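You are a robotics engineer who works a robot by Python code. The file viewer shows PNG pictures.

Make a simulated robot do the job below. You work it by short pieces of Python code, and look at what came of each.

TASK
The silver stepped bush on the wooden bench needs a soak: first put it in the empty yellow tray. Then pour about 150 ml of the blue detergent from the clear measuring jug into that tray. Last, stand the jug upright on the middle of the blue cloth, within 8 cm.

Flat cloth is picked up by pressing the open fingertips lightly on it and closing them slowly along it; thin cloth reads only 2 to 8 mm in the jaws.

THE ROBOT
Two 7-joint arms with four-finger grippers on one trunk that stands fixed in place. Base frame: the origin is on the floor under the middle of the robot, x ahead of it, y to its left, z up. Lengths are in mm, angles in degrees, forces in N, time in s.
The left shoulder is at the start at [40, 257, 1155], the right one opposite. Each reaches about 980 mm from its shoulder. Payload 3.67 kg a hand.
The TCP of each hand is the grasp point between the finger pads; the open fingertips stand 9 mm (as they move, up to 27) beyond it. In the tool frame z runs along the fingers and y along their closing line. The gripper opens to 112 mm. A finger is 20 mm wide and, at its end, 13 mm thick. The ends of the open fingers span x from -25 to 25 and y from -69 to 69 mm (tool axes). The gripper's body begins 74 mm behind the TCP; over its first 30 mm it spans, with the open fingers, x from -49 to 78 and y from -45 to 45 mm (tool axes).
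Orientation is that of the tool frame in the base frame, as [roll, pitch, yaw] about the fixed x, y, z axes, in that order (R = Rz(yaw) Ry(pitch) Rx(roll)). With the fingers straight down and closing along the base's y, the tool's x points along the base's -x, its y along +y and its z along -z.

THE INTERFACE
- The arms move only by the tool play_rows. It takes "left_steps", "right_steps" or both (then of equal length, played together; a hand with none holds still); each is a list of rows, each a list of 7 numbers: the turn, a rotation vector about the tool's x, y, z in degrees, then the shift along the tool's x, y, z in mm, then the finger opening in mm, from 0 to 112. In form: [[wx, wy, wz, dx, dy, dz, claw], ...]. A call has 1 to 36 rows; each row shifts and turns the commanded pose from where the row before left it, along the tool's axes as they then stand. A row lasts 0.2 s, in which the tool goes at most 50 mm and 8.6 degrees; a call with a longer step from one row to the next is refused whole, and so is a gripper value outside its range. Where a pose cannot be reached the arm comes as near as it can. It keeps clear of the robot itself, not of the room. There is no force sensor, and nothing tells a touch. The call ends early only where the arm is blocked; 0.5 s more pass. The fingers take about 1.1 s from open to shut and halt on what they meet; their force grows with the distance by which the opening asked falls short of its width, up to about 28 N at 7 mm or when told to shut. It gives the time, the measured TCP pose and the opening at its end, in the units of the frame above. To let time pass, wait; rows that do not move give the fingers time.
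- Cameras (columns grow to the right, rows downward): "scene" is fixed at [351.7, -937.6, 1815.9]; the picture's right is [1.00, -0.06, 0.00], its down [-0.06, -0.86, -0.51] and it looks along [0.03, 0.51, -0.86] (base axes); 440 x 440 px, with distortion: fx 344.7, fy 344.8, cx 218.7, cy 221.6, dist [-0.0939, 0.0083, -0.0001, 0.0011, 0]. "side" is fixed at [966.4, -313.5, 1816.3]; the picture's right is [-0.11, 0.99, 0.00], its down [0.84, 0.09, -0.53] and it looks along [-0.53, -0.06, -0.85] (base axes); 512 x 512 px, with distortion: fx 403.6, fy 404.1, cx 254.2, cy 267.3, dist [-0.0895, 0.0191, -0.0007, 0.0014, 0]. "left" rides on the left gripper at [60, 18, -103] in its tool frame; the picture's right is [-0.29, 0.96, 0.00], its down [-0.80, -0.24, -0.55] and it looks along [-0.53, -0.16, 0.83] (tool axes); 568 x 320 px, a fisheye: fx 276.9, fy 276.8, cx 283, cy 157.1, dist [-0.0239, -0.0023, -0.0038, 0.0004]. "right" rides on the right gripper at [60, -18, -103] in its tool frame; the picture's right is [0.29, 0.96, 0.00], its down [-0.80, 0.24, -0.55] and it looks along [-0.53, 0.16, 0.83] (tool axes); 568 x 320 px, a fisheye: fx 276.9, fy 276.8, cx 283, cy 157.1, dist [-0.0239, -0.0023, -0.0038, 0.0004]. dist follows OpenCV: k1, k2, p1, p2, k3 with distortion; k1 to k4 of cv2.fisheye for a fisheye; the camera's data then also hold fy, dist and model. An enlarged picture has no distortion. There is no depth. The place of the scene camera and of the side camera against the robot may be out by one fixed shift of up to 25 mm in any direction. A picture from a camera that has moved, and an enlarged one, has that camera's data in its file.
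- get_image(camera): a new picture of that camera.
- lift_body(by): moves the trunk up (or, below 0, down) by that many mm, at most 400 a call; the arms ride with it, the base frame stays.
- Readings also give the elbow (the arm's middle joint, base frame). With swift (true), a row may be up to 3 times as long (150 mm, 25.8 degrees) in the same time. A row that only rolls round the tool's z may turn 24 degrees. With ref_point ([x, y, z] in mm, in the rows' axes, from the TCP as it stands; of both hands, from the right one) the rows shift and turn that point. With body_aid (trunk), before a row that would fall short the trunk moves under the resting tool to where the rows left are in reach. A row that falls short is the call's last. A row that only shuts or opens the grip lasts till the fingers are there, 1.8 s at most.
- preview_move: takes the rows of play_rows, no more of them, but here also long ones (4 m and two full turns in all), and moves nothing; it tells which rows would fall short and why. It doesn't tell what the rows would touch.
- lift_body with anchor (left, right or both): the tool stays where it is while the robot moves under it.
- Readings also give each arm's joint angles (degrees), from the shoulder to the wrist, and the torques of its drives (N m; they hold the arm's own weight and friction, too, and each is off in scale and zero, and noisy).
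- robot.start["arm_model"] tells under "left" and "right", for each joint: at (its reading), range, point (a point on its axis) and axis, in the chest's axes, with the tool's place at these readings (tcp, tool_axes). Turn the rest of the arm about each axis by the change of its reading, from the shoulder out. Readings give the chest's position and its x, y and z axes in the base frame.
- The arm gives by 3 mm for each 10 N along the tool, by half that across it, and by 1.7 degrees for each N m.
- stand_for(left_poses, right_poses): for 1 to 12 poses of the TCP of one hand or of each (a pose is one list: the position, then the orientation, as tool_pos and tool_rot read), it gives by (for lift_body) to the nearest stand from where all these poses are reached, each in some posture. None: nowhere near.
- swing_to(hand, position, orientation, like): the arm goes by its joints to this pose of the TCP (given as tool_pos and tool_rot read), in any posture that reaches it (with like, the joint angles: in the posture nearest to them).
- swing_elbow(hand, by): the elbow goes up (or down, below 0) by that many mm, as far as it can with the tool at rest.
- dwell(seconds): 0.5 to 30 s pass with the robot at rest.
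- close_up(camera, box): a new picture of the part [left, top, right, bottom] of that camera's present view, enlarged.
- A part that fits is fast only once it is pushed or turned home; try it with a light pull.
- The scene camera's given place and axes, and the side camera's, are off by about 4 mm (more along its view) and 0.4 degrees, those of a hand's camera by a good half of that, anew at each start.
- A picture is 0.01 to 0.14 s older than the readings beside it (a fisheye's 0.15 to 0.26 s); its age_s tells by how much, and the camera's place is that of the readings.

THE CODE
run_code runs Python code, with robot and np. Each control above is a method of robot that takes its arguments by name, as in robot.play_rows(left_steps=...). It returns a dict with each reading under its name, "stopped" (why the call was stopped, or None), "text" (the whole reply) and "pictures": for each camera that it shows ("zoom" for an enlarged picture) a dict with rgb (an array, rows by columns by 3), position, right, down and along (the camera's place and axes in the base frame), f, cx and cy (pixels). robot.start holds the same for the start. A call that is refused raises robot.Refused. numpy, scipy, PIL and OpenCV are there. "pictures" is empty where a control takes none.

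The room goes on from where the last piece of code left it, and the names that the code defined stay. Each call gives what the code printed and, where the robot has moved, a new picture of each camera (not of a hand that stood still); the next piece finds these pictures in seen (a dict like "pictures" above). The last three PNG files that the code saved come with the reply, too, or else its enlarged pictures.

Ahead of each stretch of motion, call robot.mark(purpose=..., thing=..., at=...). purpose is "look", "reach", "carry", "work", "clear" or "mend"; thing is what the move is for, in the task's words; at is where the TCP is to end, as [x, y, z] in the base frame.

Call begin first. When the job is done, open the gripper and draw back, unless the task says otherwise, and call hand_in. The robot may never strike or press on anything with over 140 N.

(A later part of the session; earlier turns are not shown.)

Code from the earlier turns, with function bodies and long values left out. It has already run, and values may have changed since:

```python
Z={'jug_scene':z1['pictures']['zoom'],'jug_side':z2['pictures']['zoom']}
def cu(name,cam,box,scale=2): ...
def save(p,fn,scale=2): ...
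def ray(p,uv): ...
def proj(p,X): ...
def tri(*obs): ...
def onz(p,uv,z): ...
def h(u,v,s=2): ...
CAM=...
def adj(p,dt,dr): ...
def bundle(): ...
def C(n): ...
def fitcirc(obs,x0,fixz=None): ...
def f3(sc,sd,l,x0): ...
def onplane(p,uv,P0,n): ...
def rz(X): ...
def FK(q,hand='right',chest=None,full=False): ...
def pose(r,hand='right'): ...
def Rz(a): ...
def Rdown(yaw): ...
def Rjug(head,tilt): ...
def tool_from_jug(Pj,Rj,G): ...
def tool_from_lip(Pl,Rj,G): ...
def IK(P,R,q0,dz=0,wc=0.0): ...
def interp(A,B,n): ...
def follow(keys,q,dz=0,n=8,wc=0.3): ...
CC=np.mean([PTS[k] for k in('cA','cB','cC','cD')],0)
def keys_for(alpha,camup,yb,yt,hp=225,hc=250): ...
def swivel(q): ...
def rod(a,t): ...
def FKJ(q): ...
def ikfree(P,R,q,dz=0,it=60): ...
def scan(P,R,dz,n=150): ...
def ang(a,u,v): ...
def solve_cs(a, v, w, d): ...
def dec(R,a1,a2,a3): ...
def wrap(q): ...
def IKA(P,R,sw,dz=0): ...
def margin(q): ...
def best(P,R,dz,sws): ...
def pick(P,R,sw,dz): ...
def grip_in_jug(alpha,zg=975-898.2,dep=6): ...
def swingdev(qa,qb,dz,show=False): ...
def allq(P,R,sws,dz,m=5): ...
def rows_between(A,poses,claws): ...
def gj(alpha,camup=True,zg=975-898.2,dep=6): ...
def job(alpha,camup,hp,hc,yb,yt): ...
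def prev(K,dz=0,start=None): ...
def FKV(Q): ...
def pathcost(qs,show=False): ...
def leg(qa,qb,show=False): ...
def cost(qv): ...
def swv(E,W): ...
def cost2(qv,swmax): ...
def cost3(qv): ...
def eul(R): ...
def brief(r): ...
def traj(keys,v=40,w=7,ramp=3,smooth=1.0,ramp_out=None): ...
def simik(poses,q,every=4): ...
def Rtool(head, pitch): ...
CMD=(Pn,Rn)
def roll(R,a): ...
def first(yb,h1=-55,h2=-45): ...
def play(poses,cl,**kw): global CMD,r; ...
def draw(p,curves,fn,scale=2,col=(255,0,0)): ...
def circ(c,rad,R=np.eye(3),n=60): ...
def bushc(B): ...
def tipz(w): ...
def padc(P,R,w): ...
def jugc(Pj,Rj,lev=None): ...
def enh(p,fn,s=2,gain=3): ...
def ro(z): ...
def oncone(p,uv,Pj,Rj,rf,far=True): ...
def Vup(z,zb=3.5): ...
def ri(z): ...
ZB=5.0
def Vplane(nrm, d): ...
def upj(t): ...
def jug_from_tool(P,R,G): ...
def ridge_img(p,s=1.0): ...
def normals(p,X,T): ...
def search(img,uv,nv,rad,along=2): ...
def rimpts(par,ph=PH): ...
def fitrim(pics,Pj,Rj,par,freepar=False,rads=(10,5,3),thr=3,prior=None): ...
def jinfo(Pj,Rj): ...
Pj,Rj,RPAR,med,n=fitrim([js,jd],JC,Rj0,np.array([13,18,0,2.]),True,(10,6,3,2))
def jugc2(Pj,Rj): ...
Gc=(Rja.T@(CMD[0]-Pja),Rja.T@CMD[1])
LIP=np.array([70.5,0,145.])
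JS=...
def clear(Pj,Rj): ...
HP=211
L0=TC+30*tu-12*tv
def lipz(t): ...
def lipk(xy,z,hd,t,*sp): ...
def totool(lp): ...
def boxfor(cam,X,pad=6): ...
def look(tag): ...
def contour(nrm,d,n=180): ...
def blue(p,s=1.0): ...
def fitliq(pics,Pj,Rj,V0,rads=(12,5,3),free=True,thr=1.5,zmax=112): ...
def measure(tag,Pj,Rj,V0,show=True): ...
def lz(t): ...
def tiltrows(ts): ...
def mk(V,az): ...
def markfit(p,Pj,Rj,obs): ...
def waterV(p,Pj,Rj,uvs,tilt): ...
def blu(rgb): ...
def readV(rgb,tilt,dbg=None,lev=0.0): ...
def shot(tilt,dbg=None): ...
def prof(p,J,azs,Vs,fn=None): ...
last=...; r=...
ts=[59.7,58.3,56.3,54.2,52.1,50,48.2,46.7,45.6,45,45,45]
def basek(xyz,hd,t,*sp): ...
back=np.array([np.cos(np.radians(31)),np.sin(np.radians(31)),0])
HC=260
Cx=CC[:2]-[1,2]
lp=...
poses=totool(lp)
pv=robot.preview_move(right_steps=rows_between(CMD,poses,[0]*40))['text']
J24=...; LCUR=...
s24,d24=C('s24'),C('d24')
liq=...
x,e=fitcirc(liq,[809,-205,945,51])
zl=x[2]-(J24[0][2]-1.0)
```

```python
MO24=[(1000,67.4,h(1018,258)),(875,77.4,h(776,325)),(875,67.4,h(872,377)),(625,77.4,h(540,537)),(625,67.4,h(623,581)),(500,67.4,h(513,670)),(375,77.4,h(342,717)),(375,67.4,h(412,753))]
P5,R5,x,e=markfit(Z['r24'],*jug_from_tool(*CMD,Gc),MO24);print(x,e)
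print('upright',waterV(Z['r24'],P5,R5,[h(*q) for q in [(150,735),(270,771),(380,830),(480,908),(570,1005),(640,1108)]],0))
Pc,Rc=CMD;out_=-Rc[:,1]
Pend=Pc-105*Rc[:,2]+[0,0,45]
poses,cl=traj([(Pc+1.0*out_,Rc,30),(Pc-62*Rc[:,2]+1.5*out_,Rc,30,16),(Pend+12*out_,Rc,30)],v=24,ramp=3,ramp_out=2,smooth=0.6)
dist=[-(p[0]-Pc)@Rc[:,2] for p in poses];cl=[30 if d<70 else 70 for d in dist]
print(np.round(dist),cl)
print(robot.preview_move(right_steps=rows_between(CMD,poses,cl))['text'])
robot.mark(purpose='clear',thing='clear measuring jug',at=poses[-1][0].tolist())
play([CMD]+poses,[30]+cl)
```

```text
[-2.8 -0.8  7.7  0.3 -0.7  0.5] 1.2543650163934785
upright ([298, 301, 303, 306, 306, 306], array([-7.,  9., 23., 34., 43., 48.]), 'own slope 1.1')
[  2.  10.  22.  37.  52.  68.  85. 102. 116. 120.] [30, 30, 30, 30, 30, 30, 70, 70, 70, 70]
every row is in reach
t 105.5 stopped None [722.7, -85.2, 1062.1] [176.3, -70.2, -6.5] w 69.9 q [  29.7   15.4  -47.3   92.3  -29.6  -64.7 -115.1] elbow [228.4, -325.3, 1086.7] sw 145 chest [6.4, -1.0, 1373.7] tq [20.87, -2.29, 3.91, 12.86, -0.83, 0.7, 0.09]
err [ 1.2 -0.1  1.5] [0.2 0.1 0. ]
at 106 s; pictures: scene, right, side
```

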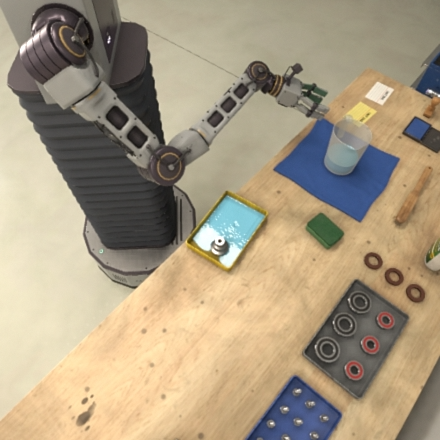

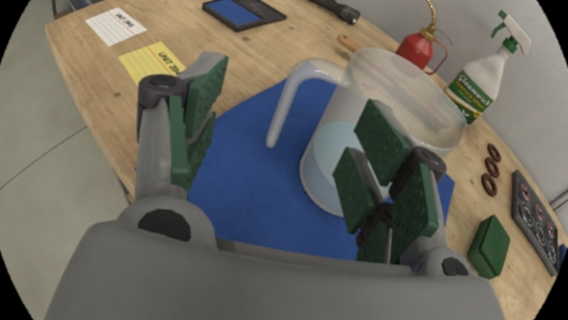

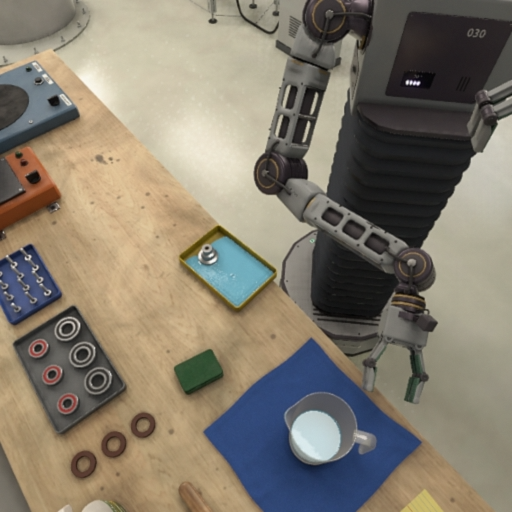

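```python
X=J24[0]+JS@J24[1].T
for k,cam in (('s','scene'),('d','side')): cu(k+'25',cam,boxfor(cam,X));CAM[k+'25']=cam
J25=fitrim([C('s25'),C('d25')],J24[0],J24[1],RPAR,rads=(10,5,3));print(jinfo(*J25[:2]),'from cloth middle',np.linalg.norm(J25[0][:2]-CC[:2]))
cu('e1','side',[150,205,330,385]);cu('e2','scene',[170,110,400,340])
save(Z['e1'],'a.png',2);save(Z['e2'],'b.png',2.3)
```

```text
base [ 809.4 -204.8  902.3] head 260.0 tilt 0.12 side -0.27 lip [ 797.8 -274.7 1047.2] from cloth middle 2.219968476403212
at 106 s; pictures: a.png, b.png
```

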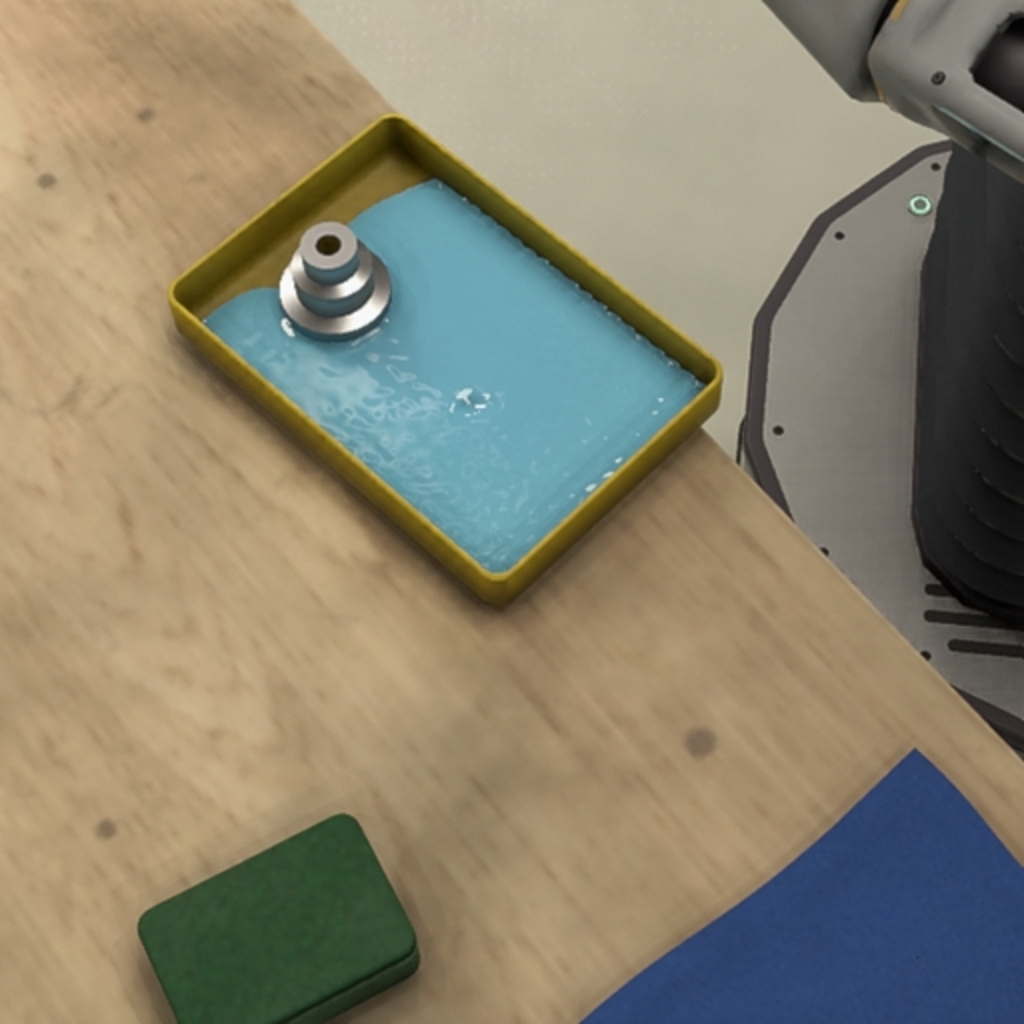

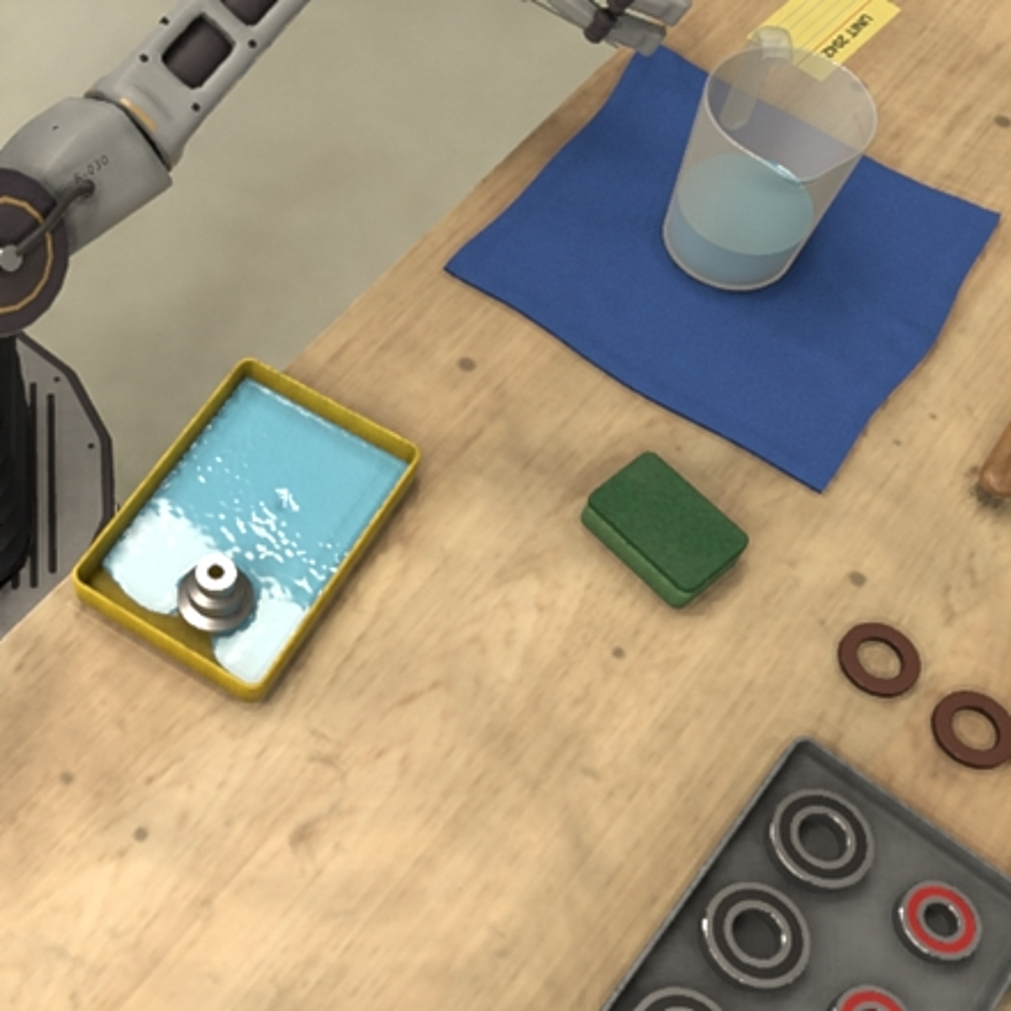

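Request:
hand_in()

```text
Handed in.
```

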